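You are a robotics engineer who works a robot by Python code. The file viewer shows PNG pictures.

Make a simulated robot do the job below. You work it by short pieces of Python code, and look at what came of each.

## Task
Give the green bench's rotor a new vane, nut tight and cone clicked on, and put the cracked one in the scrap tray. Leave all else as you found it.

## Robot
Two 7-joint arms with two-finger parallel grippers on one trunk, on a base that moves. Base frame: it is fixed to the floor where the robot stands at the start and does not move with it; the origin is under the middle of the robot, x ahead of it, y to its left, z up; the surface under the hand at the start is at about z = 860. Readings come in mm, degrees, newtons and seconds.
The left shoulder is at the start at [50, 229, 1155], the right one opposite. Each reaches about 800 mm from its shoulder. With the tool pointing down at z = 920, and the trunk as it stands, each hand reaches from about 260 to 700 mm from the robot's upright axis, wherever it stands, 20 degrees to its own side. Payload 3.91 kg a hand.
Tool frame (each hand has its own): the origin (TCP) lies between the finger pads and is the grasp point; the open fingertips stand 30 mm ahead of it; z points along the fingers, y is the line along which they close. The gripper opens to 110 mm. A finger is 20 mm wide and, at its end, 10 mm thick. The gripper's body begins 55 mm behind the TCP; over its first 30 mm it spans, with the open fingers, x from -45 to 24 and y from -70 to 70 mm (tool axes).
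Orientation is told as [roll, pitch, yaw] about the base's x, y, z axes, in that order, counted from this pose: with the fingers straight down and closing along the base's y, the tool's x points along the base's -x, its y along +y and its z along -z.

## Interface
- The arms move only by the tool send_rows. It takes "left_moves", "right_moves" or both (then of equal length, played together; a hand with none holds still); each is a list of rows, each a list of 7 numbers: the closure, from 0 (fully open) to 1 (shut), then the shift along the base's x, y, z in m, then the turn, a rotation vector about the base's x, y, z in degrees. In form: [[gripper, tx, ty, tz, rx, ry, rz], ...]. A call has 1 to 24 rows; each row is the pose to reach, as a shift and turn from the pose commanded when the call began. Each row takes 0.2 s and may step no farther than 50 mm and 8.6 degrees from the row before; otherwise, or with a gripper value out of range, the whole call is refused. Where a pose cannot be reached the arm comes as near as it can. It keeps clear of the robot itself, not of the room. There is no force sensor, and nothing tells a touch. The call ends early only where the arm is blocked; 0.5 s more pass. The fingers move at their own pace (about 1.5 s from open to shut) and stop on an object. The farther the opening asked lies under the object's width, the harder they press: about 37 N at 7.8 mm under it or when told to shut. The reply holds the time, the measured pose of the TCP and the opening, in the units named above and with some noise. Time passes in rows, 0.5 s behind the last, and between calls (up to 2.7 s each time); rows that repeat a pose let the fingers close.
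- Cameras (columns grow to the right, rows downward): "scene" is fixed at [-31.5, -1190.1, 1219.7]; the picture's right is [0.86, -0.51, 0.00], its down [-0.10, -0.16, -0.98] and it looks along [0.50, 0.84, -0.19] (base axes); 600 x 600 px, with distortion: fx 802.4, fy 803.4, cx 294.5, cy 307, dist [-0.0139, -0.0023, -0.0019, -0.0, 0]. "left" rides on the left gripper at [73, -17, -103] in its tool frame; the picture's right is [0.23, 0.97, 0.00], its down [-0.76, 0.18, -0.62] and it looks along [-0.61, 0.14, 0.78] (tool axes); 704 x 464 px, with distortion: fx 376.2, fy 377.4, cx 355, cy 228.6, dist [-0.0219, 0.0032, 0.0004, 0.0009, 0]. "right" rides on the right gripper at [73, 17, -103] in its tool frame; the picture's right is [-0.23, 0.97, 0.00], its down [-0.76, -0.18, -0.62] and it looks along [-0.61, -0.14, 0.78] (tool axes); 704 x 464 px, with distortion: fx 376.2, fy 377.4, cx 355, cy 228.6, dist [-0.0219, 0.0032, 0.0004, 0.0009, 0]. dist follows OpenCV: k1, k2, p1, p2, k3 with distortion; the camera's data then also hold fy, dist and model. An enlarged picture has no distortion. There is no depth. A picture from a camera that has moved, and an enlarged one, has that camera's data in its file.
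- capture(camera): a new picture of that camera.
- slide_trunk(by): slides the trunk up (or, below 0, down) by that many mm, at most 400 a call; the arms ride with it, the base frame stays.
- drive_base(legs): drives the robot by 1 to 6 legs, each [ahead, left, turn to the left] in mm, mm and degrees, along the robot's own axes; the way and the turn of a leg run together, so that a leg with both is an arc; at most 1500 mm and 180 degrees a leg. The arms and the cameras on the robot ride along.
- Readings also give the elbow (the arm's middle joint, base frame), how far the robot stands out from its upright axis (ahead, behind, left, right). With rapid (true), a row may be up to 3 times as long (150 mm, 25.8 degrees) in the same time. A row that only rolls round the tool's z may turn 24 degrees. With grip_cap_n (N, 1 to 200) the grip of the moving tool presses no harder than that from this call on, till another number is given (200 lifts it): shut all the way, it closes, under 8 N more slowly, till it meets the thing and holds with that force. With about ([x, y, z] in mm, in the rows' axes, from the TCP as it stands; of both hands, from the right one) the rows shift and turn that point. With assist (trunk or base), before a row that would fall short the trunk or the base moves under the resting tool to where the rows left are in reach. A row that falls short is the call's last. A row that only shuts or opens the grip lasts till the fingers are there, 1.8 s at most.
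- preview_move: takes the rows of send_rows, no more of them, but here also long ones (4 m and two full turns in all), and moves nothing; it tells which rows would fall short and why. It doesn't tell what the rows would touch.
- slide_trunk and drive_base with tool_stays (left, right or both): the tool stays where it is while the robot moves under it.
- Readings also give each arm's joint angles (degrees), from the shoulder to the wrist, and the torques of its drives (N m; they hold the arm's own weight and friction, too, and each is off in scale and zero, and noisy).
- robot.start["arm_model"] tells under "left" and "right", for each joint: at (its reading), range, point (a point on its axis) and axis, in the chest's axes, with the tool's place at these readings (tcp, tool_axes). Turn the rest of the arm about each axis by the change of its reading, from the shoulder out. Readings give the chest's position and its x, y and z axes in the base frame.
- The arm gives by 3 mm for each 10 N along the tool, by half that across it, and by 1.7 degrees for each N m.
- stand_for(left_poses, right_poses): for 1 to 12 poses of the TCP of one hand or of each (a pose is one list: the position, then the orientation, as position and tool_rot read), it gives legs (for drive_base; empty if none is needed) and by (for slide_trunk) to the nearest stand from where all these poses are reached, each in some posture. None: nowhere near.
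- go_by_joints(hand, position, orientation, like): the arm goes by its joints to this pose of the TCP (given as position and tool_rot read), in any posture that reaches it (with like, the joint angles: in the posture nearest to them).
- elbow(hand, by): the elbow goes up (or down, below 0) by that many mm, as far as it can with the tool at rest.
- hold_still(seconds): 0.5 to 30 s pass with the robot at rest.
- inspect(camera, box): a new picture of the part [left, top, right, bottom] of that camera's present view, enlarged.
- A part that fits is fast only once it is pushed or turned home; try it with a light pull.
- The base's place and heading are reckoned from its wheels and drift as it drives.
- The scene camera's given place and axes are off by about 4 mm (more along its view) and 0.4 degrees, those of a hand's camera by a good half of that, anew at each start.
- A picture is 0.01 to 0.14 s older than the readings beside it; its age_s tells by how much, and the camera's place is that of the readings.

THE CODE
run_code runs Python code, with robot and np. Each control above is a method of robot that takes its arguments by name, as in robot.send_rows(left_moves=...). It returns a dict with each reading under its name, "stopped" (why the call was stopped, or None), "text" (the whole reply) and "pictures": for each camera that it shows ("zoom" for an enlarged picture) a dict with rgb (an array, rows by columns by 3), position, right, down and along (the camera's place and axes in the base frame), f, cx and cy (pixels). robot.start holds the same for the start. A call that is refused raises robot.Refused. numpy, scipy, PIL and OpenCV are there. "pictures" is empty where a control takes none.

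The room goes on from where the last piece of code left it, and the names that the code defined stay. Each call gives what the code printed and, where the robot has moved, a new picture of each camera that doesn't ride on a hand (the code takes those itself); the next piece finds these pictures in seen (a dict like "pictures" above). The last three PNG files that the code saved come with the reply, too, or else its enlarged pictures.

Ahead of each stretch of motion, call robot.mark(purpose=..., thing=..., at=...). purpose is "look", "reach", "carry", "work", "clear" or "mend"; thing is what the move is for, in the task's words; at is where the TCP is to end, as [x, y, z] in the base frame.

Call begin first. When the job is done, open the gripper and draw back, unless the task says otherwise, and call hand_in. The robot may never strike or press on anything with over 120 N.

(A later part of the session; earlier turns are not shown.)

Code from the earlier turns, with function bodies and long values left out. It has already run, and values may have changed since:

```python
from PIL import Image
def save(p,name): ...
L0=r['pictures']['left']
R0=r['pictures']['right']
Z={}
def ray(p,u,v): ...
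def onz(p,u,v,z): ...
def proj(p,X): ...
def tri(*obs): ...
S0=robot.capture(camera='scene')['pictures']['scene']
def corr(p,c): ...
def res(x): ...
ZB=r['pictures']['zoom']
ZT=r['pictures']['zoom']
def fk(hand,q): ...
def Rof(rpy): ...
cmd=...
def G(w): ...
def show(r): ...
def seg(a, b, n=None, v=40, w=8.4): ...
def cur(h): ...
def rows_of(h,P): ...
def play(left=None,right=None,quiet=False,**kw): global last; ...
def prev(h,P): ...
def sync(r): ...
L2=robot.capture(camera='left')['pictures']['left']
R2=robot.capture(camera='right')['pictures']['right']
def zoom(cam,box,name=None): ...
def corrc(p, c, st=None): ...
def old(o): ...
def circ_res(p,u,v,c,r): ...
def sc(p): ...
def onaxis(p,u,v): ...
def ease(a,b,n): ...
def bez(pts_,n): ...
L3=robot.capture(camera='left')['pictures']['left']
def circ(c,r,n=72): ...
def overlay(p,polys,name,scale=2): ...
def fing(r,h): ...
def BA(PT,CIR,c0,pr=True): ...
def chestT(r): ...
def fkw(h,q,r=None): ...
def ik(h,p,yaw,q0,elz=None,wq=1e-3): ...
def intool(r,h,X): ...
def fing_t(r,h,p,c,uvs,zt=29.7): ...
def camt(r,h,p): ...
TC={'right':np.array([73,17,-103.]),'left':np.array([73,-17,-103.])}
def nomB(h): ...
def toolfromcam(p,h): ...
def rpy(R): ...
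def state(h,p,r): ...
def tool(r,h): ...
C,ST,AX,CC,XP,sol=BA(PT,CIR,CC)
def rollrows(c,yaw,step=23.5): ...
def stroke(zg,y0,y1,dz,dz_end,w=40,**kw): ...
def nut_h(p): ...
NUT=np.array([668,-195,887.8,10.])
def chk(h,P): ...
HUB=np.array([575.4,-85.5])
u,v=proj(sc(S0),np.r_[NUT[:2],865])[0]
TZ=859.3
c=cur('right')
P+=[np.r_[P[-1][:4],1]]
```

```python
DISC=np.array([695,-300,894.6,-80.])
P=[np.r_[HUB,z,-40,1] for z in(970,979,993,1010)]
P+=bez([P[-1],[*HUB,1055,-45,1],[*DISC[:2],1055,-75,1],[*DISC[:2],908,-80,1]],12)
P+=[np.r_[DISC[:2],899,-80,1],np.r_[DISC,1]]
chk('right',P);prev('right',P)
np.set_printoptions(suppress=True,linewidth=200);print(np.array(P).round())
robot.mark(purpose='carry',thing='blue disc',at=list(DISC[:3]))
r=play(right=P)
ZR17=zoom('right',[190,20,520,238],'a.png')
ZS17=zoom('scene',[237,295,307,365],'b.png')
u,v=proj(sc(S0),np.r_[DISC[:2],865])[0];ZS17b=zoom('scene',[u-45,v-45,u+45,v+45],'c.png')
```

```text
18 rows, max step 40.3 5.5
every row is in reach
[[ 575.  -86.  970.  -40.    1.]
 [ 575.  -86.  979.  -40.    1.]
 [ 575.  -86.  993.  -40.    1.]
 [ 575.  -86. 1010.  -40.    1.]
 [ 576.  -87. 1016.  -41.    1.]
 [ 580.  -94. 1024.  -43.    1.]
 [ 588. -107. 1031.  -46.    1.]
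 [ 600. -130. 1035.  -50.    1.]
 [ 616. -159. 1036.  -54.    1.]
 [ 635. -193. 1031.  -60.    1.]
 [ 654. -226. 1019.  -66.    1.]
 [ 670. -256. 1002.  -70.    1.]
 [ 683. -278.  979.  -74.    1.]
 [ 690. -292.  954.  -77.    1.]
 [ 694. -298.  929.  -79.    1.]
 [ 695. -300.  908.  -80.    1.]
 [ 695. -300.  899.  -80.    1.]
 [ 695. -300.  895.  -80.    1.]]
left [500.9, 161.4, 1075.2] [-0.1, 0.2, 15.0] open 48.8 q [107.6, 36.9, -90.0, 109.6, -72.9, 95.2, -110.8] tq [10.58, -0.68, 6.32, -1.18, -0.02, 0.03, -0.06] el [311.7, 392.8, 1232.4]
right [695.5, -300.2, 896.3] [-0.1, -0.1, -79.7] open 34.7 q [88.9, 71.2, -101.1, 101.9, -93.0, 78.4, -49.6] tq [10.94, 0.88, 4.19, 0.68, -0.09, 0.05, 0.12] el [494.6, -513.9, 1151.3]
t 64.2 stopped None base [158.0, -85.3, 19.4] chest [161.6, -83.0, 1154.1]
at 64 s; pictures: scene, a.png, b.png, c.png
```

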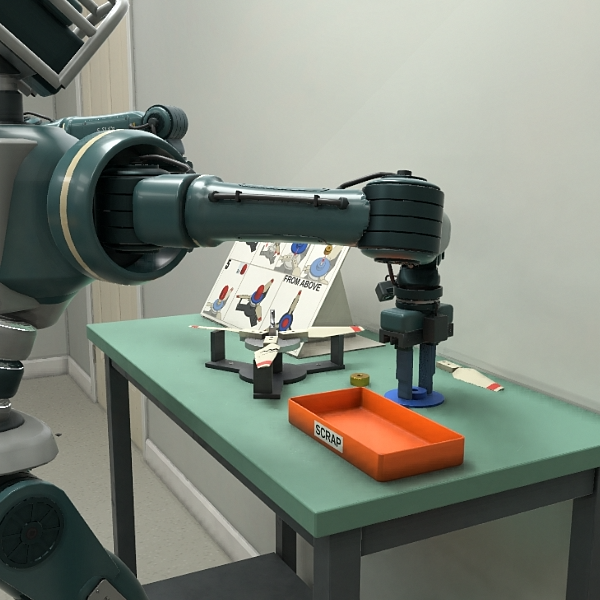

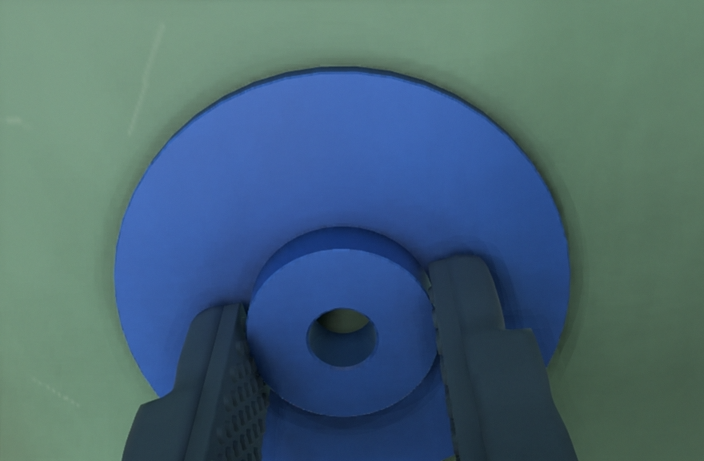

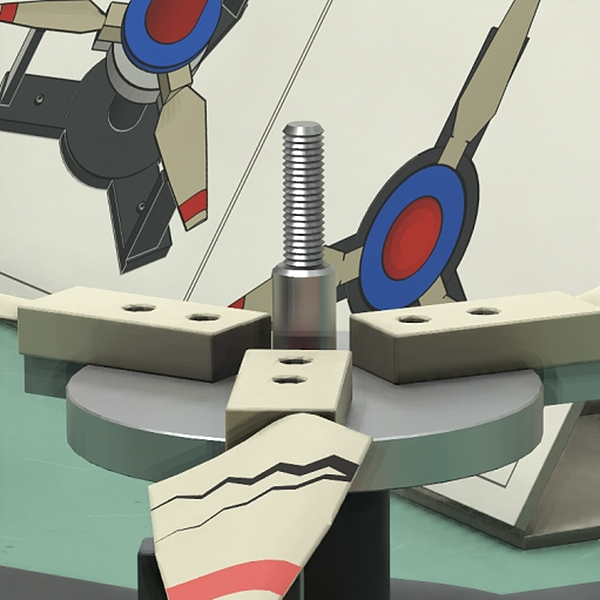

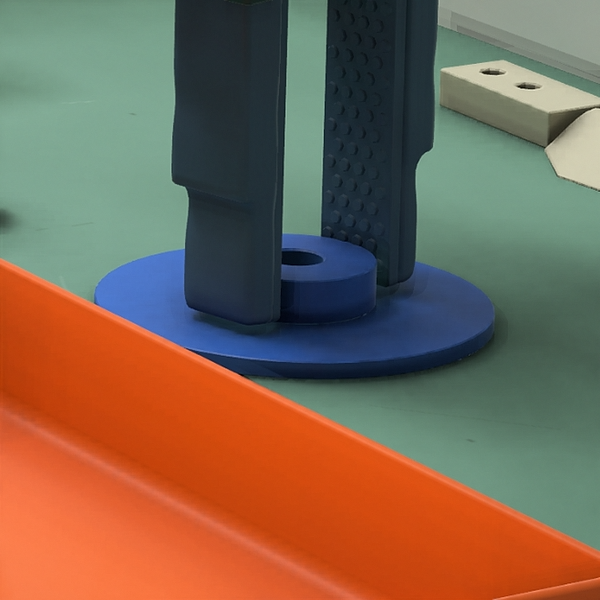

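```python
robot.mark(purpose='clear',thing='blue disc',at=[*DISC[:2],915])
c=cur('right')
play(right=[np.r_[c[:4],G(50)],np.r_[DISC[:2],912,-80,G(50)]],quiet=True)
ZRd2=zoom('right',[190,20,520,238])
AZ=-123.1;ev=np.array([np.cos(np.radians(AZ)),np.sin(np.radians(AZ))])
VG=np.r_[HUB+47*ev,952,AZ]
robot.mark(purpose='reach',thing='cracked vane',at=list(VG[:3]))
P=bez([cur('right'),[*DISC[:2],1020,-85,G(45)],[*VG[:2],1060,AZ+8,G(38)],[*VG[:2],990,AZ,G(38)]],11)
chk('right',P);print(np.array(P).round())
r=play(right=P);st18=r
R18=robot.capture(camera='right')['pictures']['right'];save(R18,'a.png')
ZR18=zoom('right',[260,20,460,152],'b.png')
ZS18=zoom('scene',[237,295,307,365],'c.png')
```

```text
11 rows, max step 40.9 6.4
[[ 694. -298.  929.  -81.    1.]
 [ 688. -292.  951.  -83.    1.]
 [ 677. -278.  974.  -87.    1.]
 [ 658. -256.  995.  -91.    1.]
 [ 635. -228. 1012.  -97.    1.]
 [ 610. -197. 1022. -104.    1.]
 [ 586. -169. 1025. -110.    1.]
 [ 568. -147. 1021. -115.    1.]
 [ 557. -133. 1012. -119.    1.]
 [ 551. -126. 1001. -122.    1.]
 [ 550. -125.  990. -123.    1.]]
left [501.0, 161.3, 1075.2] [0.0, 0.2, 15.0] open 48.8 q [107.4, 37.0, -90.1, 109.8, -73.2, 95.0, -110.8] tq [10.43, -0.56, 6.2, -1.14, 0.01, 0.03, -0.07] el [311.2, 392.2, 1235.7]
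right [550.8, -124.5, 990.1] [0.0, -0.1, -123.1] open 38.5 q [98.9, 50.1, -94.9, 126.9, -84.4, 88.1, 39.0] tq [11.81, -1.19, 4.24, -0.05, -0.24, -0.15, 0.16] el [558.9, -425.3, 1189.2]
t 68.6 stopped None base [158.0, -85.3, 19.4] chest [162.0, -84.0, 1156.2]
at 69 s; pictures: scene, a.png, b.png, c.png
```

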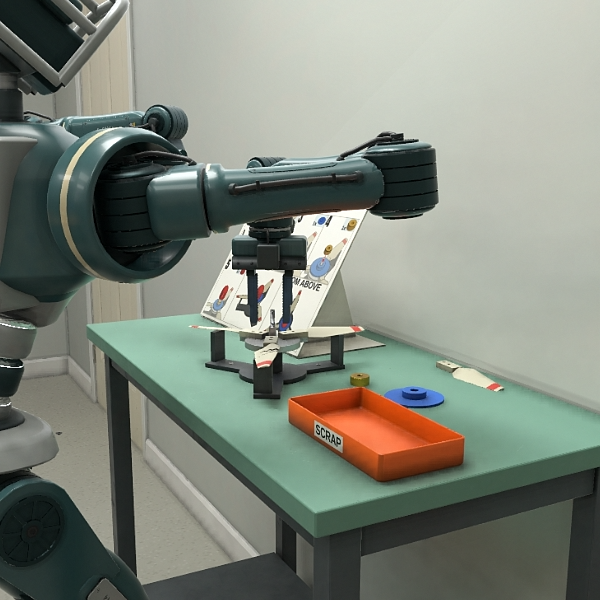

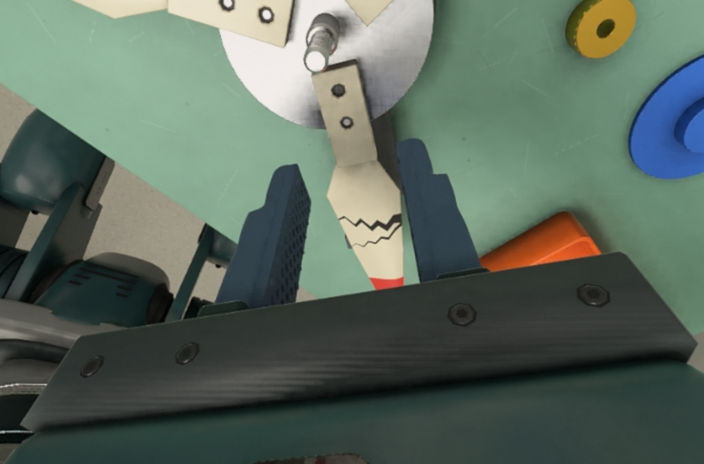

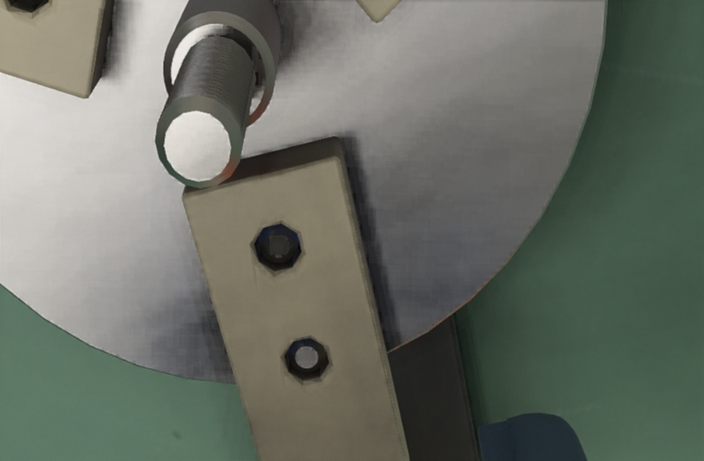

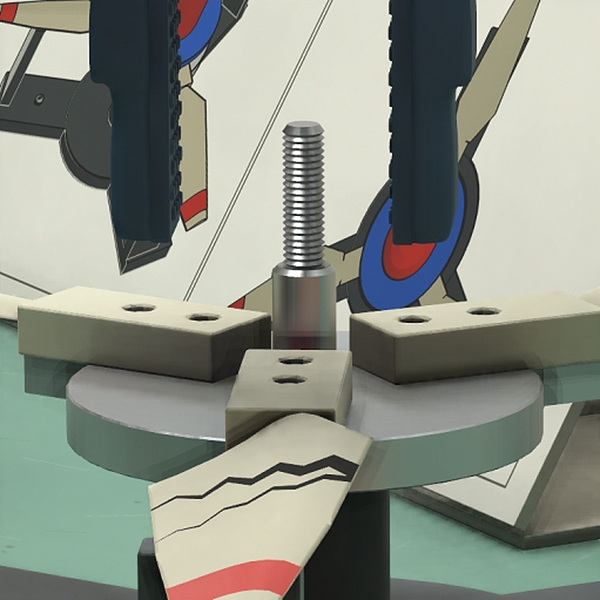

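```python
def toolcam(p,h='right',c=None):
    q=dict(p);B=nomB(h);q['position']=TC[h].copy();q['right'],q['down'],q['along']=B.T
    return corrc(q,C['R' if h=='right' else 'L'] if c is None else c)
def tpt(p,u,v,zt,h='right',c=None):
    o,d=ray(toolcam(p,h,c),u,v);return o+d*(zt-o[2])/d[2]
zt=990-930
for n,(u,v) in dict(h1=(277,247),h2=(306,359),c1=(183,197),c2=(339,156),e1=(258,458),e2=(405,458)).items(): print(n,tpt(ZR18,u,v,zt).round(2))
print('stud',tpt(ZR18,197,146,20).round(2),'outer',tpt(R18,337,166,zt).round(1),tpt(R18,377,160,zt).round(1))
print('fingers',tpt(R18,297,164,29.8).round(1),tpt(R18,398,141,29.8).round(1))
p=sc(ZS18)
for u,v in((294,361),(289,380)): print(onz(p,u,v,930))
```

```text
h1 [24.52 -0.45 60.  ]
h2 [ 9.49 -0.38 60.  ]
c1 [ 32.94 -10.14  60.  ]
c2 [33.31  9.51 60.  ]
e1 [ -2.98 -10.29  60.  ]
e2 [-7.53  9.63 60.  ]
stud [47.36 -0.47 20.  ] outer [-11.2 -10.3  60. ] [-12.4   9.6  60. ]
fingers [  9.3 -20.4  29.8] [10.1 20.8 29.8]
[ 561.69208837 -104.78954404  930.        ]
[ 553.65455401 -117.6111299   930.        ]
at 69 s; pictures: none, as the robot has not moved
```

```python
def ey(yaw): a=np.radians(yaw+90);return np.array([np.cos(a),np.sin(a)])
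def ex(yaw): a=np.radians(yaw+180);return np.array([np.cos(a),np.sin(a)])
VG[:2]+=-0.3*ey(AZ)
P=ease(cur('right'),np.r_[VG,G(32)],4)
P+=[np.r_[VG,1]]
r=play(right=P);st19=r
R19=robot.capture(camera='right')['pictures']['right']
ZR19=zoom('right',[260,70,460,202],'b.png')
ZS19=zoom('scene',[237,295,307,365],'c.png')
```

```text
left [501.0, 161.4, 1075.2] [0.0, 0.2, 15.0] open 48.8 q [107.4, 37.0, -90.1, 109.8, -73.2, 95.0, -110.8] tq [10.47, -0.95, 6.38, -1.18, 0.02, 0.04, -0.05] el [311.2, 392.2, 1235.7]
right [548.7, -123.0, 953.5] [0.0, -0.1, -123.1] open 19.1 q [94.4, 50.1, -97.7, 127.2, -90.4, 84.8, 39.5] tq [12.24, -0.23, 4.11, 0.47, -0.12, -0.09, 0.06] el [562.0, -425.5, 1170.6]
t 70.2 stopped None base [158.0, -85.3, 19.4] chest [162.0, -84.0, 1156.2]
at 70 s; pictures: scene, b.png, c.png
```

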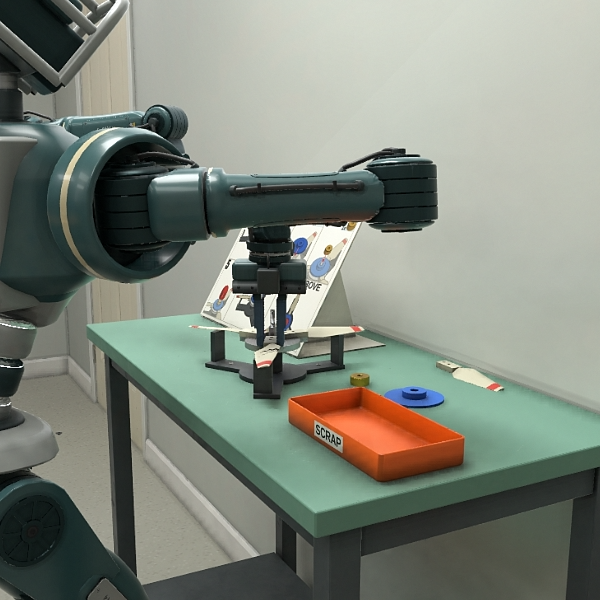

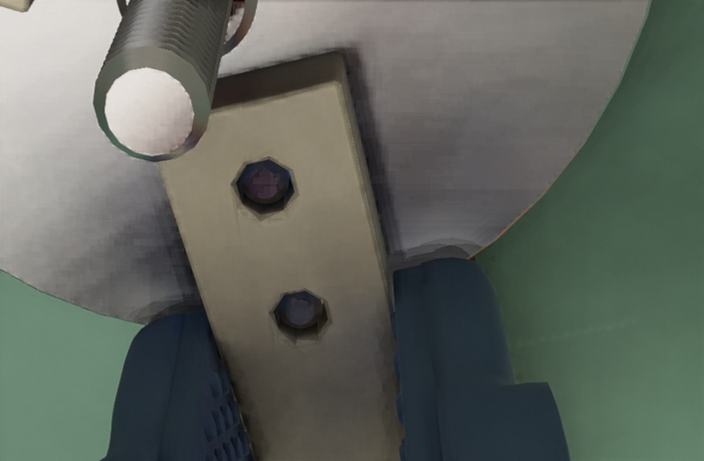

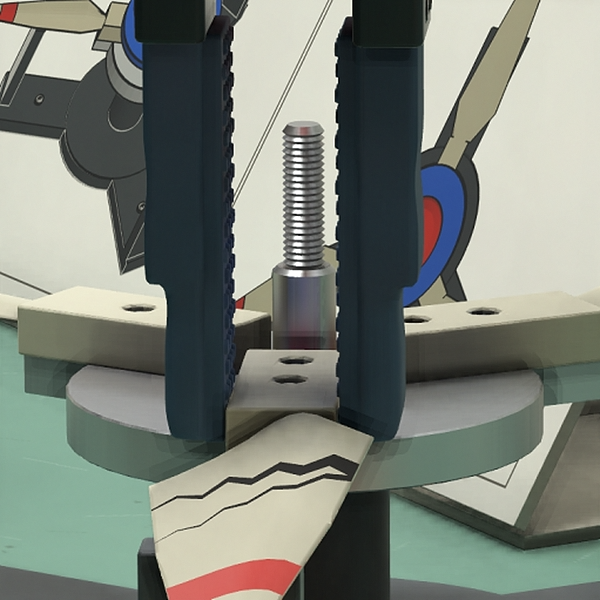

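```python
HOLD=[tpt(ZR19,265,185,22),tpt(ZR19,301,315,22)];print('holes in hand',np.round(HOLD,2))
r2=corrc(R2,C['R']);r0=corrc(R0,C['R'],ST);s_=sc(S0)
for a,b,c_ in(((357,52),(374,212),(362,388)),((318,155),(359,119),(289,399)),((483,214),(173,157),(381,455))):
    print(tri((r2,*a),(r0,*b),(s_,*c_)))
print(onz(s_,465,437,896))
TR=np.array([545,-366,895.5,-93.])
P=[np.r_[VG[:2],z,AZ,1] for z in(955,961,970,982)]
P+=bez([P[-1],[*(VG[:2]+8*ev),1010,AZ,1],[*TR[:2],1020,-93,1],[*TR[:2],912,-93,1]],12)
P+=[np.r_[TR[:2],901,-93,1],np.r_[TR,1]]
chk('right',P);prev('right',P);print(np.array(P).round())
```

```text
holes in hand [[25.71  0.11 22.  ]
 [10.66  0.15 22.  ]]
(array([ 601.6, -301.2,  890.6]), [2.8, 1.4, 2.5])
(array([ 480.7, -295.2,  889.6]), [2.7, 6.3, 5.0])
(array([ 471.5, -518.7,  891.3]), [1.3, 2.1, 1.1])
[ 582.77152734 -530.04288703  896.        ]
18 rows, max step 38.0 4.7
every row is in reach
[[ 549. -125.  955. -123.    1.]
 [ 549. -125.  961. -123.    1.]
 [ 549. -125.  970. -123.    1.]
 [ 549. -125.  982. -123.    1.]
 [ 549. -127.  986. -123.    1.]
 [ 548. -136.  991. -122.    1.]
 [ 547. -152.  996. -120.    1.]
 [ 547. -177.  999. -117.    1.]
 [ 546. -210. 1001. -113.    1.]
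 [ 546. -248.  998. -108.    1.]
 [ 545. -285.  991. -103.    1.]
 [ 545. -318.  979.  -99.    1.]
 [ 545. -342.  963.  -96.    1.]
 [ 545. -357.  945.  -94.    1.]
 [ 545. -364.  927.  -93.    1.]
 [ 545. -366.  912.  -93.    1.]
 [ 545. -366.  901.  -93.    1.]
 [ 545. -366.  896.  -93.    1.]]
at 70 s; pictures: scene
```

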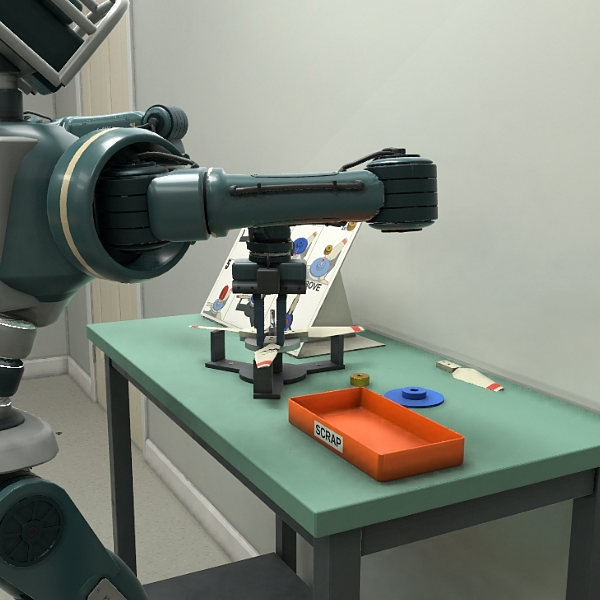

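```python
robot.mark(purpose='carry',thing='cracked vane',at=list(TR[:3]))
r=play(right=P[:4]);st20=r
ZR20=zoom('right',[260,70,460,202],'a.png');R20=robot.capture(camera='right')['pictures']['right']
ZS20=zoom('scene',[237,295,307,365],'b.png')
ok=r['right_opening']>17 and not r['stopped']
print(ok)
```

```text
left [501.1, 161.4, 1075.3] [-0.1, 0.2, 15.0] open 48.8 q [107.6, 36.9, -90.0, 109.6, -72.9, 95.2, -110.9] tq [10.66, -1.11, 6.32, -1.08, 0.0, 0.08, -0.05] el [308.3, 390.9, 1234.8]
right [551.8, -124.2, 981.1] [0.0, -0.1, -123.1] open 19.0 q [99.0, 50.1, -96.4, 126.6, -85.0, 87.0, 38.7] tq [13.08, -0.39, 4.49, -0.11, -0.08, 0.0, 0.05] el [561.7, -425.6, 1185.6]
t 71.5 stopped None base [158.0, -85.3, 19.4] chest [162.2, -83.7, 1153.8]
True
at 71 s; pictures: scene, a.png, b.png
```

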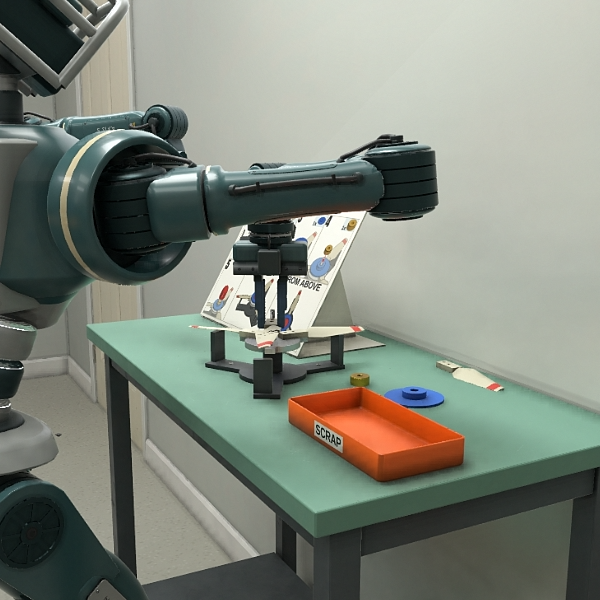

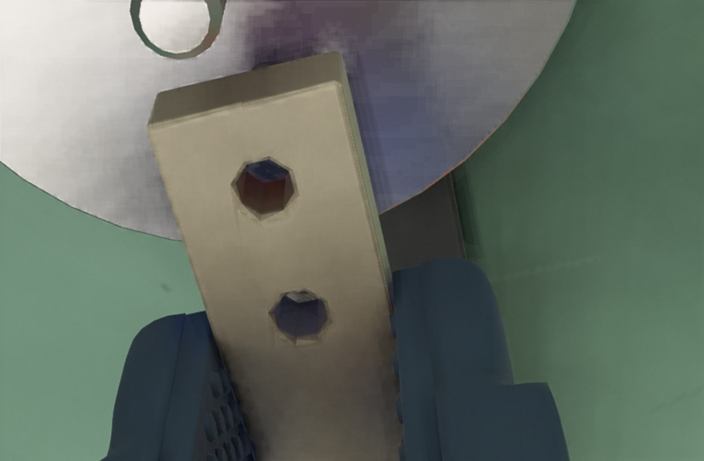

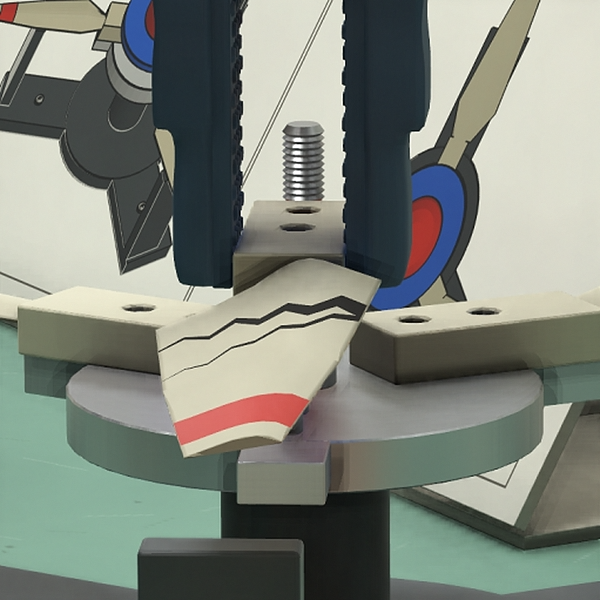

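```python
r=play(right=P[4:])
R21=robot.capture(camera='right')['pictures']['right'];save(R21,'a.png')
ZS21=zoom('scene',[242,300,302,360],'b.png')
ZS21b=zoom('scene',[280,330,480,490],'c.png')
```

```text
left [500.9, 161.4, 1075.2] [-0.1, 0.2, 15.0] open 48.8 q [107.8, 36.9, -89.9, 109.5, -72.7, 95.4, -110.9] tq [10.54, -0.62, 6.34, -0.97, 0.02, 0.04, -0.07] el [307.4, 390.3, 1230.1]
right [545.6, -366.0, 897.9] [0.0, -0.1, -93.0] open 19.0 q [88.2, 100.9, -103.3, 133.1, -100.4, 78.9, -34.3] tq [3.33, -0.28, 3.91, 1.2, -0.17, -0.04, 0.14] el [352.1, -587.9, 1148.2]
t 74.8 stopped None base [158.0, -85.3, 19.4] chest [163.6, -84.3, 1151.8]
at 75 s; pictures: scene, a.png, b.png, c.png
```

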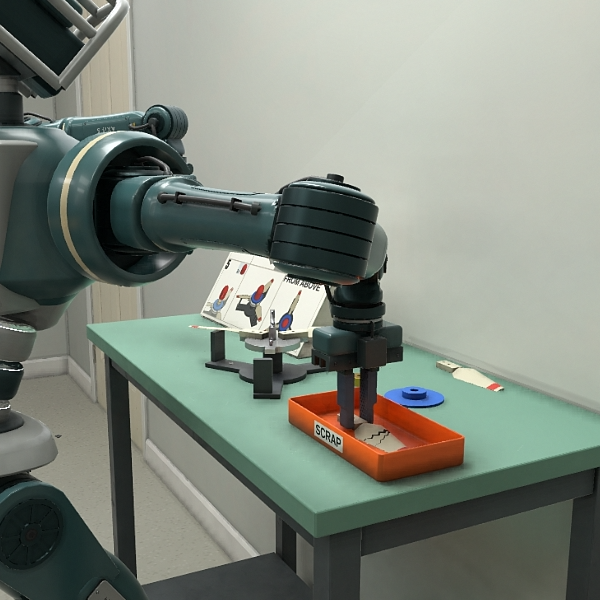

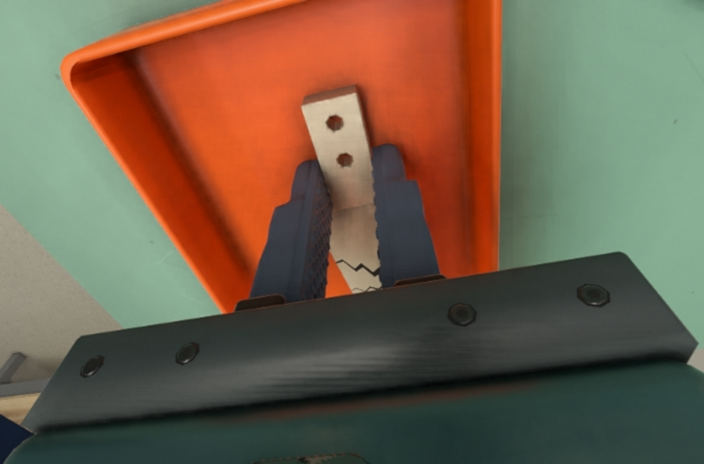

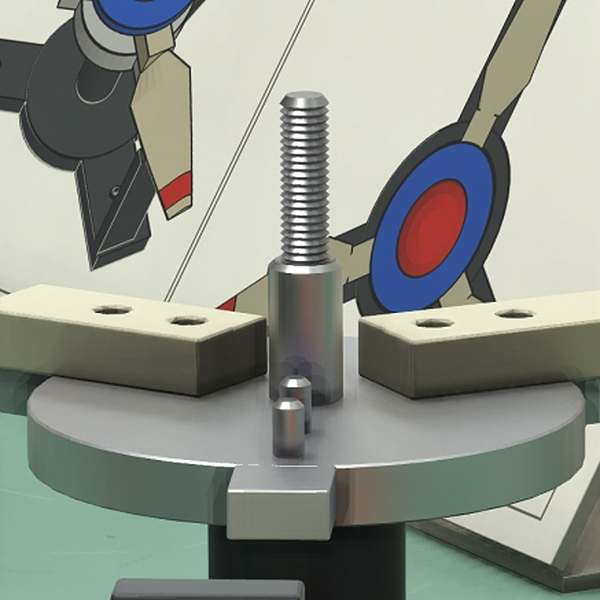

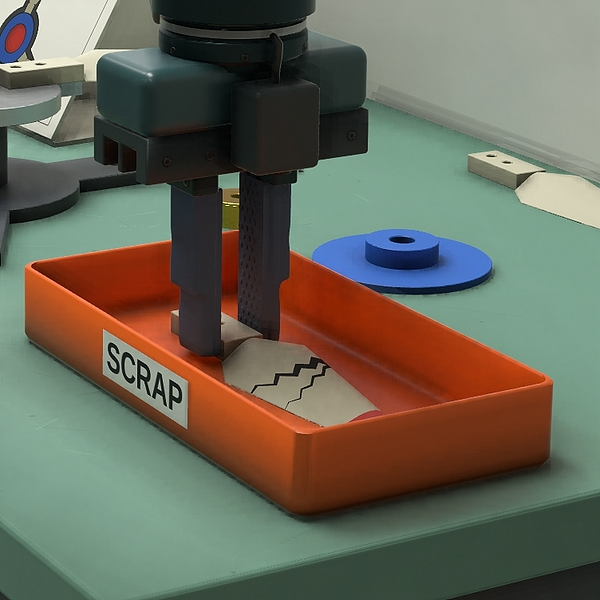

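```python
print('disc hole',onz(sc(ZS21b),401,240,TZ+14).round(1))
v=sc(Z['c'])
h1=onz(v,143,161,TZ+10);h2=onz(v,175,174,TZ+10);print(h1,h2,np.linalg.norm(h1-h2))
cs=[onz(v,u_,v_,TZ+10) for u_,v_ in((97,159),(153,151),(251,191),(192,198))];print(np.round(cs,1))
tip=(onz(v,463,338,TZ+1)+onz(v,510,320,TZ+5))/2;print(tip)
d=tip-h1;azs=np.degrees(np.arctan2(d[1],d[0]));print(azs,np.linalg.norm(d))
SG=np.r_[h1[:2]+25*np.array([np.cos(np.radians(azs)),np.sin(np.radians(azs))]),TZ+32,azs];print(SG)
c=cur('right')
P=[np.r_[c[:4],G(34)],np.r_[c[:2],912,c[3],G(36)]]
P2=bez([P[-1],[*c[:2],1010,c[3],G(38)],[*SG[:2],1010,azs,G(42)],[*SG[:2],925,azs,G(42)]],14)
chk('right',P+P2);prev('right',P+P2+[np.r_[SG,G(40)]]);print(np.array(P2).round())
```

```text
disc hole [ 695.2 -296.7  873.3]
[ 849.74809221 -183.50269486  869.3       ] [ 848.19382445 -198.80810973  869.3       ] 15.384130537629437
[[ 839.9 -175.3  869.3]
 [ 859.5 -176.4  869.3]
 [ 854.4 -223.1  869.3]
 [ 835.4 -220.5  869.3]]
[ 833.65681249 -334.42067519  862.3       ]
-96.0860363190798 151.93474279998054
[ 847.09754881 -208.36179017  891.3         -96.08603632]
16 rows, max step 46.3 0.4
every row is in reach
[[ 547. -365.  924.  -93.    1.]
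 [ 553. -362.  938.  -93.    1.]
 [ 566. -355.  952.  -93.    1.]
 [ 588. -344.  965.  -93.    1.]
 [ 618. -328.  976.  -94.    1.]
 [ 655. -309.  984.  -94.    1.]
 [ 696. -287.  987.  -95.    1.]
 [ 737. -266.  986.  -95.    1.]
 [ 774. -246.  980.  -95.    1.]
 [ 804. -231.  971.  -96.    1.]
 [ 826. -219.  960.  -96.    1.]
 [ 839. -212.  947.  -96.    1.]
 [ 846. -209.  935.  -96.    1.]
 [ 847. -208.  925.  -96.    1.]]
at 75 s; pictures: scene
```

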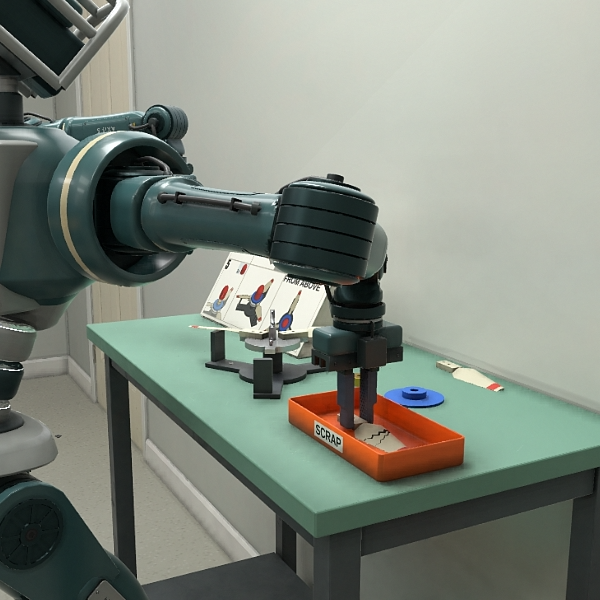

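```python
print(onz(v,0,86,TZ),onz(v,600,303,TZ),onz(sc(S0),598,415,TZ))
print(onz(corrc(R2,C['R']),648,0,TZ),onz(corrc(L2,C['L']),10,180,TZ),onz(corrc(L2,C['L']),60,195,TZ))
print(onz(corrc(L3,C['L']),10,232,TZ))
```

```text
[895.87168304 -63.68595822 859.3       ] [ 883.26180293 -325.06609922  859.3       ] [ 870.80084448 -483.1196595   859.3       ]
[ 736.3242833  -559.55810559  859.3       ] [ 898.15089313 -147.32448099  859.3       ] [888.04330619 -89.56719781 859.3       ]
[ 882.00858526 -316.67180268  859.3       ]
at 75 s; pictures: none, as the robot has not moved
```

```python
zt_=corrc(ZT,C['R'],ST)
print('ZT skirting bottom',onz(zt_,0,311,0),onz(zt_,272,266,0))
print('ZT skirting top',[(z,onz(zt_,0,333,z).round(),onz(zt_,277,288,z).round()) for z in(80,100,120)])
zb=sc(ZB)
print('scene skirting bottom',onz(zb,293,325,0),onz(zb,462,520,0))
print('scene skirting top',[(z,onz(zb,297,276,z).round(),onz(zb,520,508,z).round()) for z in(80,100,120)])
Image.fromarray(L0['rgb'][170:300,560:704]).resize((864,780),Image.LANCZOS).save('a.png')
Image.fromarray(R2['rgb'][0:130,560:704]).resize((864,780),Image.LANCZOS).save('b.png')
ZW=zoom('scene',[380,300,600,470],'c.png')
```

```text
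ZT skirting bottom [  792.16001271 -1886.41911004     0.        ] [  829.61551401 -1113.20662982     0.        ]
ZT skirting top [(80, array([  818., -1839.,    80.]), array([  854., -1079.,    80.])), (100, array([  810., -1813.,   100.]), array([  845., -1066.,   100.])), (120, array([  802., -1787.,   120.]), array([  836., -1052.,   120.]))]
scene skirting bottom [ 977.95080229 1704.54646448    0.        ] [931.62197932 837.24942052   0.        ]
scene skirting top [(80, array([1009., 1758.,   80.]), array([956., 693.,  80.])), (100, array([ 990., 1706.,  100.]), array([939., 660., 100.])), (120, array([ 972., 1654.,  120.]), array([921., 627., 120.]))]
at 75 s; pictures: a.png, b.png, c.png
```

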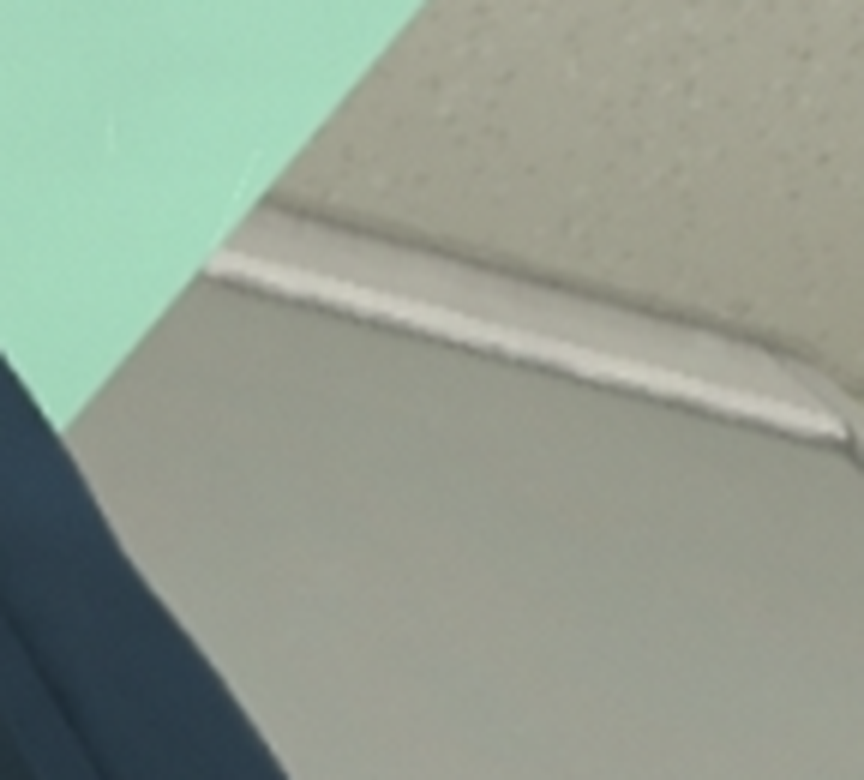

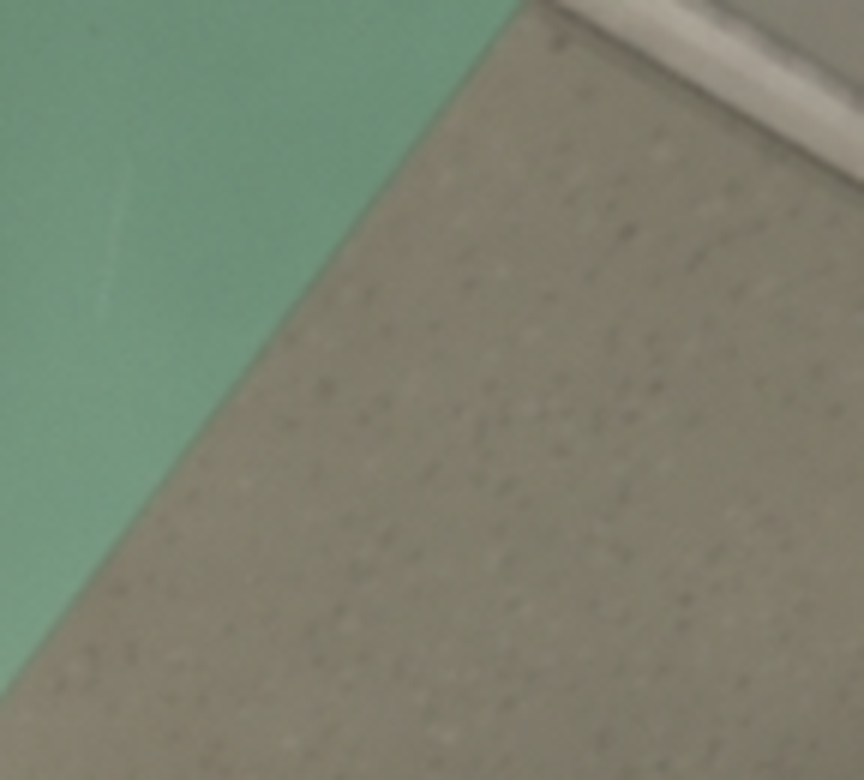

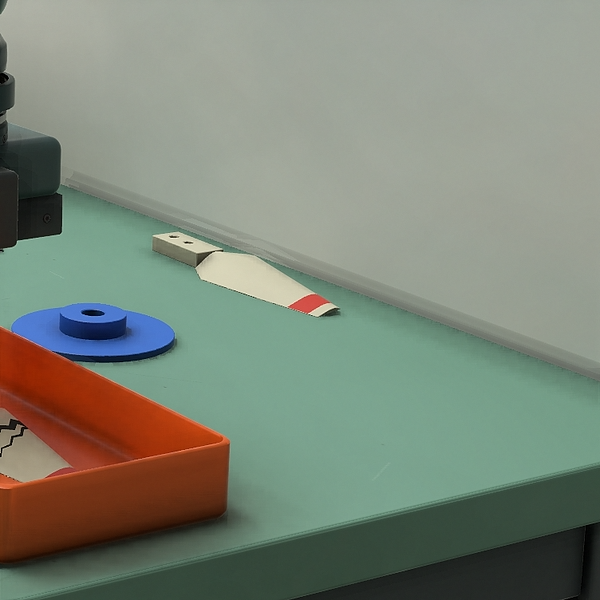

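```python
for u_,v_ in((84,336),(625,252)): print(tpt(R21,u_,v_,-55).round(1))
for u_,v_ in((45,246),(640,335)): print(tpt(L3,u_,v_,-55,'left').round(1))
ZH=zoom('scene',[295,265,425,435],'a.png')
sR={'p':cmd['right']['p']+[0,0,2],'R':Rof([0,0,-93])}
def box(x0,x1,y0,y1,z0,z1,s):
    L=[]
    for z in(z0,z1): L.append([[x0,y0,z],[x1,y0,z],[x1,y1,z],[x0,y1,z],[x0,y0,z]])
    for x in(x0,x1):
        for y in(y0,y1): L.append([[x,y,z0],[x,y,z1]])
    return [np.array(l,float)@s['R'].T+s['p'] for l in L]
overlay(sc(ZH),box(-24,24,-62,62,-55,-80,sR)+box(-10,10,-9.5,9.5,30,-55,sR),'a.png',2)
```

```text
[ 21.2 -55.3 -55. ]
[ 21.6  56.  -55. ]
[ 21.2 -56.5 -55. ]
[ 23.1  54.  -55. ]
at 75 s; pictures: a.png
```

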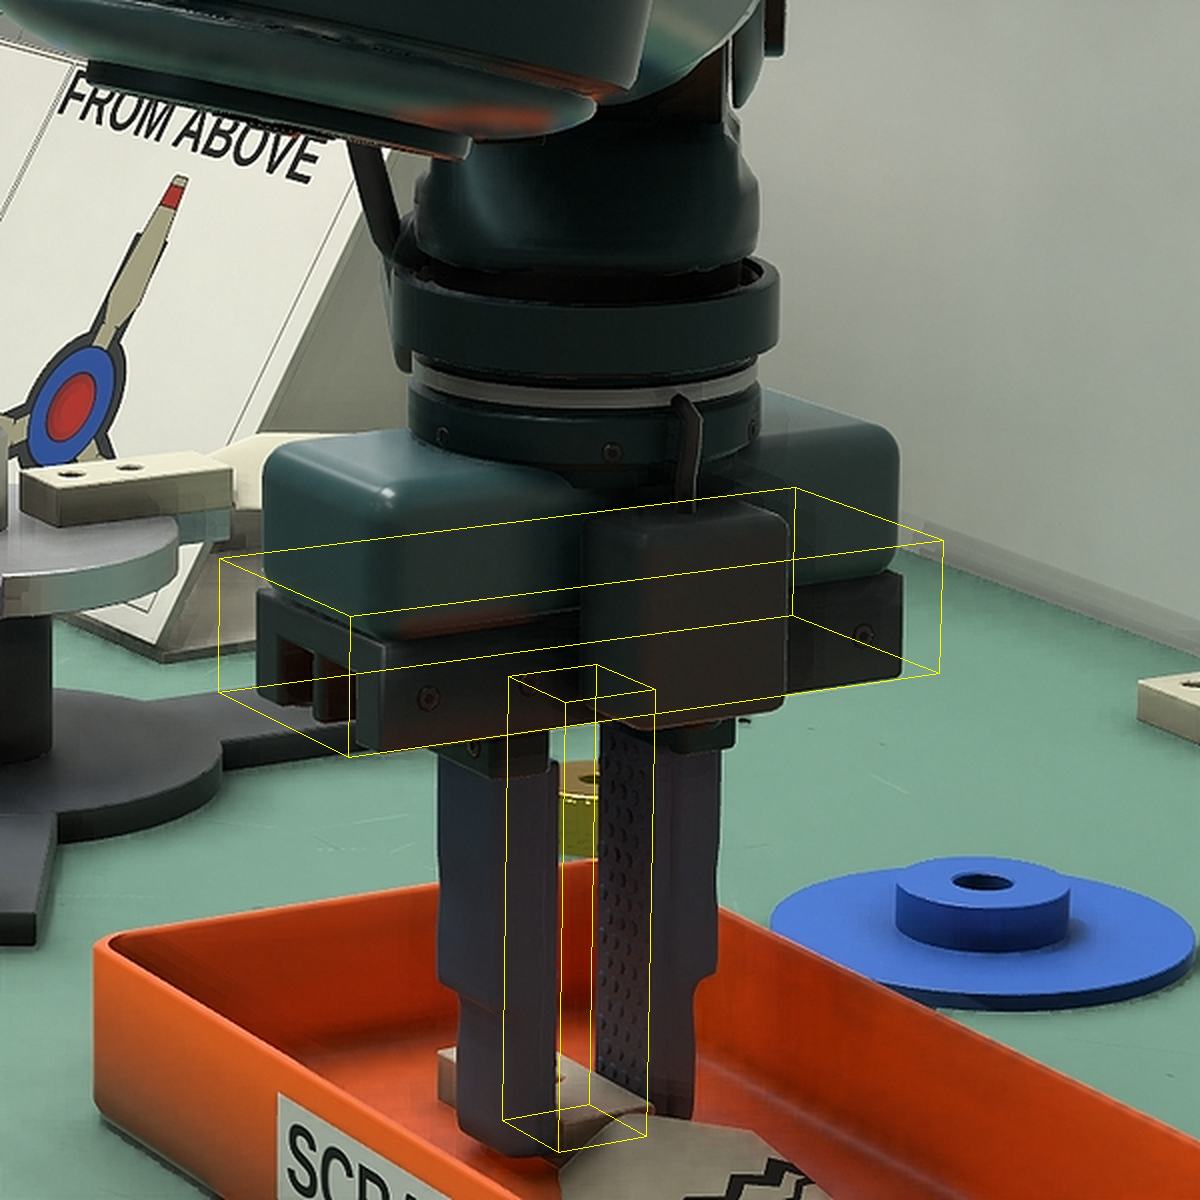

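```python
robot.mark(purpose='clear',thing='cracked vane',at=[545,-366,912])
c=cur('right')
r=play(right=[np.r_[c[:4],G(34)],np.r_[c[:2],912,c[3],G(36)]],quiet=True)
robot.mark(purpose='reach',thing='new vane',at=[824,-204,891])
HV=np.array([812,-203,930,-96.])
P2=bez([cur('right'),[*c[:2],1010,c[3],G(38)],[*HV[:2],1010,HV[3],G(76)],[*HV,G(76)]],13)
chk('right',P2)
r=play(right=P2);st22=r
R22=robot.capture(camera='right')['pictures']['right'];save(R22,'a.png')
ZR22=zoom('right',[320,20,560,178],'b.png')
ZS22=zoom('scene',[390,280,520,410],'c.png')
```

```text
13 rows, max step 46.2 0.4
left [501.0, 161.4, 1075.2] [-0.1, 0.3, 15.0] open 48.8 q [107.4, 37.0, -90.2, 109.8, -73.1, 94.9, -110.8] tq [10.41, -0.56, 6.22, -1.15, 0.01, 0.02, -0.08] el [308.7, 392.7, 1235.5]
right [813.0, -202.5, 929.3] [0.1, 0.0, -95.8] open 75.4 q [90.4, 43.0, -97.9, 66.0, -86.7, 83.0, -41.9] tq [18.5, 0.35, 4.35, 0.0, -0.21, -0.21, 0.11] el [576.0, -388.0, 1154.2]
t 79.2 stopped None base [158.0, -85.3, 19.4] chest [163.4, -84.2, 1156.4]
at 79 s; pictures: scene, a.png, b.png, c.png
```

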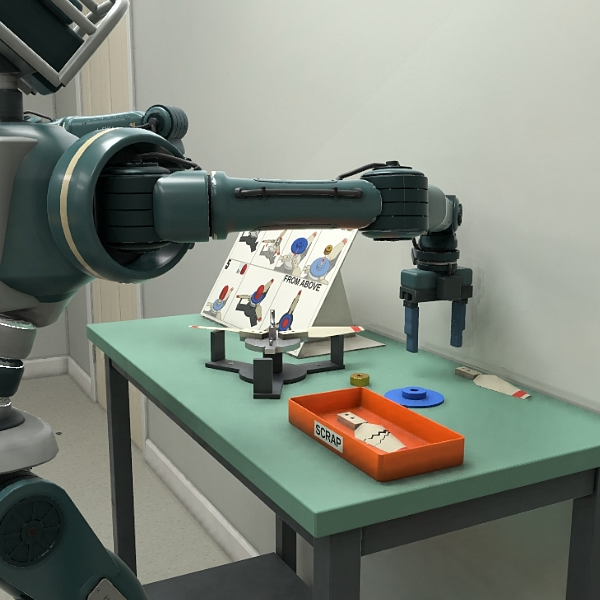

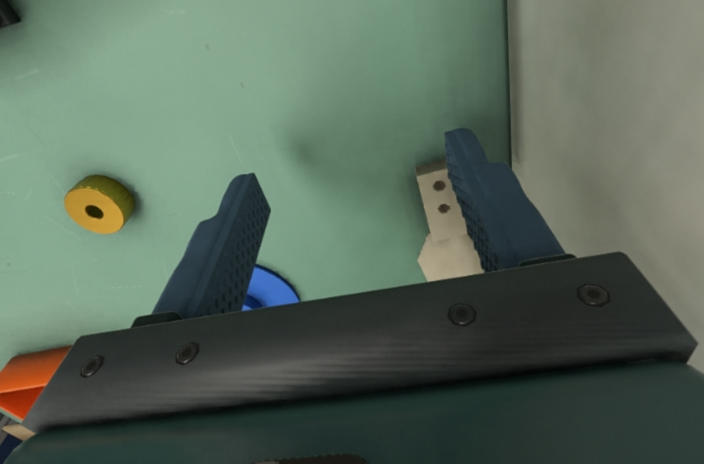

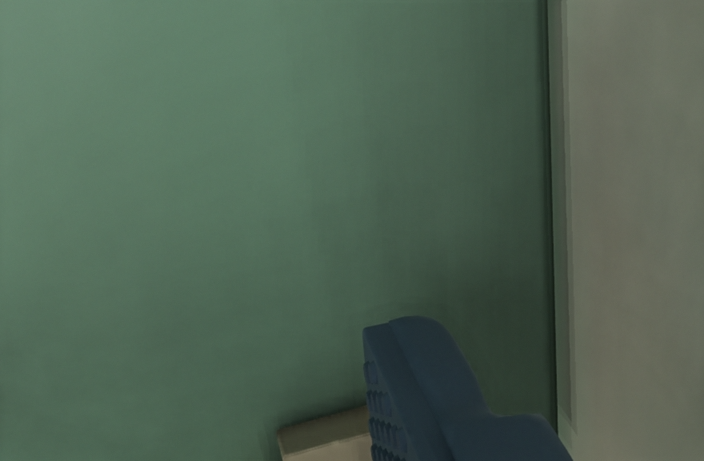

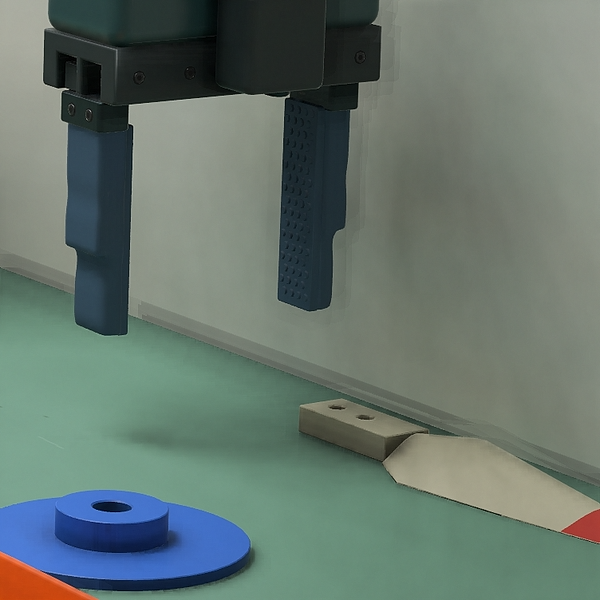

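```python
ZR22b=zoom('right',[380,150,560,290],'a.png')
ZS22b=zoom('scene',[445,335,545,435],'b.png')
def t2w(X,c=None):
    c=cur('right') if c is None else c
    return Rof([0,0,c[3]])@np.array(X)+c[:3]
zt=930-(TZ+10)
for n,(u_,v_) in dict(h1=(439,186),h2=(444,209)).items(): X=tpt(R22,u_,v_,zt);print(n,X.round(1),t2w(X).round(1))
for u_,v_ in((547,5),(556,400)): X=tpt(ZR22,u_,v_,930-TZ);print('edge',X.round(1),t2w(X).round(1))
print('nut',t2w(tpt(R22,94,211,930-TZ-14)).round(1))
```

```text
h1 [-34.5  37.9  60.7] [ 846.1 -241.3  869.3]
h2 [-49.7  39.2  60.7] [ 845.8 -256.5  869.3]
edge [33.3 74.1 70.7] [ 889.2 -177.6  859.3]
edge [-31.8  77.2  70.7] [ 885.4 -242.7  859.3]
nut [ 668.7 -194.3  873.3]
at 79 s; pictures: a.png, b.png
```

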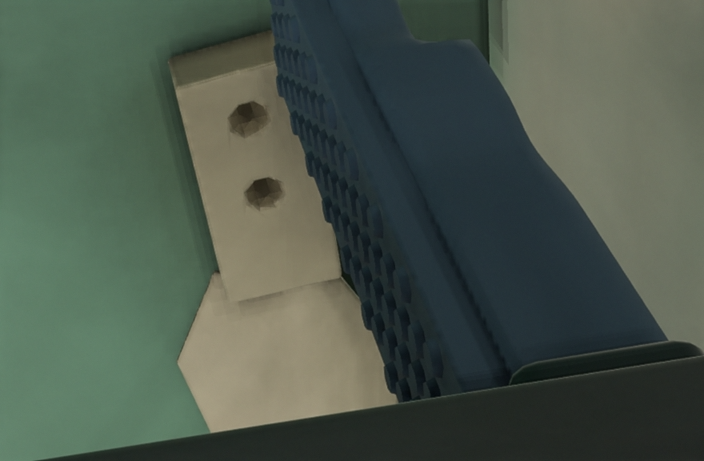

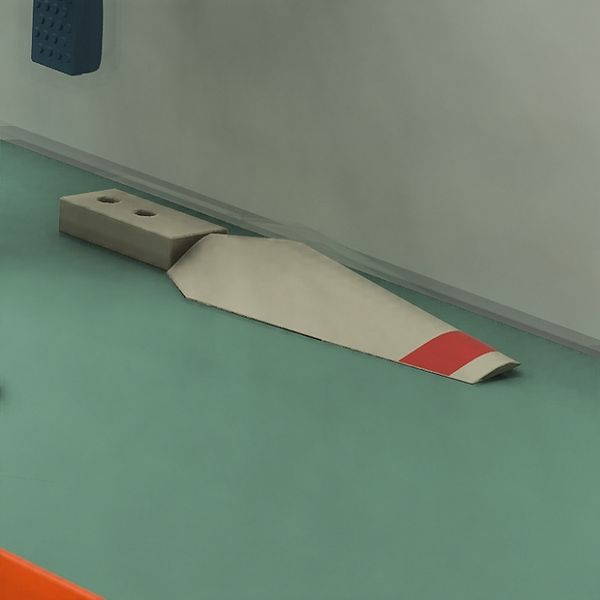

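```python
W={n:t2w(tpt(ZR22b,u_,v_,zt)) for n,(u_,v_) in dict(h1=(248,118),h2=(264,192),c1=(175,89),o1=(229,302),o2=(340,277)).items()}
for n in W: print(n,W[n].round(1))
d=W['o1']-W['c1'];print('az edge',np.degrees(np.arctan2(d[1],d[0])))
v=sc(ZS22b);h1s=onz(v,108,199,TZ+10);tip=(onz(v,475,384,TZ+1)+onz(v,521,364,TZ+5))/2;d=tip-h1s;print(h1s,tip,np.degrees(np.arctan2(d[1],d[0])))
azs=-91.0
e_=np.array([np.cos(np.radians(azs)),np.sin(np.radians(azs))])
gc=W['h1'][:2]+24*e_
wallx=lambda y: 885.4+(y+242.7)*0.052
off=27.;op=2*(off+10+4.5)
SG=np.r_[gc-off*ey(azs),TZ+32,azs];print('centre',gc,'TCP',SG,'open',op,'wall',wallx(gc[1]),'body reach',SG[0]+56.5+1,'carriage',SG[0]+op/2+15+1)
P=bez([cur('right'),[*SG[:2],928,azs,G(op)],[*SG[:2],915,azs,G(op)],np.r_[SG,G(op)]],7);chk('right',P);print(np.array(P).round(1));prev('right',P)
```

```text
h1 [ 846.  -241.   869.3]
h2 [ 845.8 -255.9  869.3]
c1 [ 836.4 -232.2  869.3]
o1 [ 835.6 -277.4  869.3]
o2 [ 854.9 -278.   869.3]
az edge -91.06254547748867
[ 850.0810872  -230.51106202  869.3       ] [ 840.47367753 -382.4645557   862.3       ] -93.61776665474567
centre [ 845.6196903  -264.98033364] TCP [ 818.62380253 -264.50911866  891.3         -91.        ] open 83.0 wall 884.2414226508109 body reach 876.1238025323661 carriage 876.1238025323661
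7 rows, max step 18.3 1.5
[[ 813.7 -219.1  929.1  -94.7    0.3]
 [ 815.7 -237.2  926.7  -93.2    0.3]
 [ 817.3 -251.8  922.1  -92.     0.3]
 [ 818.2 -260.3  915.   -91.3    0.2]
 [ 818.5 -263.7  906.3  -91.1    0.2]
 [ 818.6 -264.5  897.8  -91.     0.2]
 [ 818.6 -264.5  891.3  -91.     0.2]]
every row is in reach
at 79 s; pictures: scene
```

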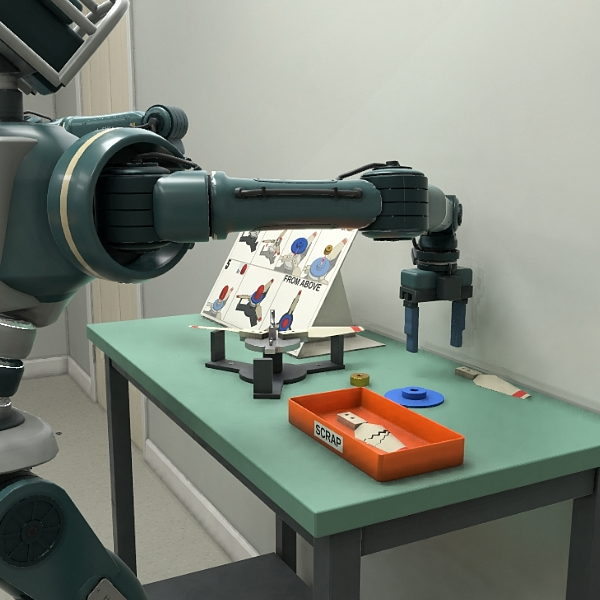

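```python
robot.mark(purpose='reach',thing='new vane',at=list(SG[:3]))
P[0][4]=P[1][4]=G(op)
for p in P: p[4]=G(op)
r=play(right=P)
ZR23=zoom('right',[330,50,570,208],'a.png')
ZS23=zoom('scene',[405,300,535,430],'b.png')
```

```text
left [501.0, 161.4, 1075.2] [0.0, 0.2, 15.0] open 48.8 q [107.4, 37.0, -90.2, 109.8, -73.1, 94.9, -110.8] tq [10.55, -0.91, 6.43, -1.12, 0.0, 0.05, -0.05] el [308.7, 392.7, 1235.5]
right [818.7, -264.0, 889.1] [0.1, 0.2, -91.2] open 83.3 q [85.9, 48.6, -98.0, 64.2, -87.6, 78.7, -53.8] tq [17.31, 0.23, 4.11, -0.08, -0.12, -0.02, 0.07] el [564.4, -417.9, 1138.4]
t 81.0 stopped None base [158.0, -85.3, 19.4] chest [163.3, -84.3, 1156.4]
at 81 s; pictures: scene, a.png, b.png
```

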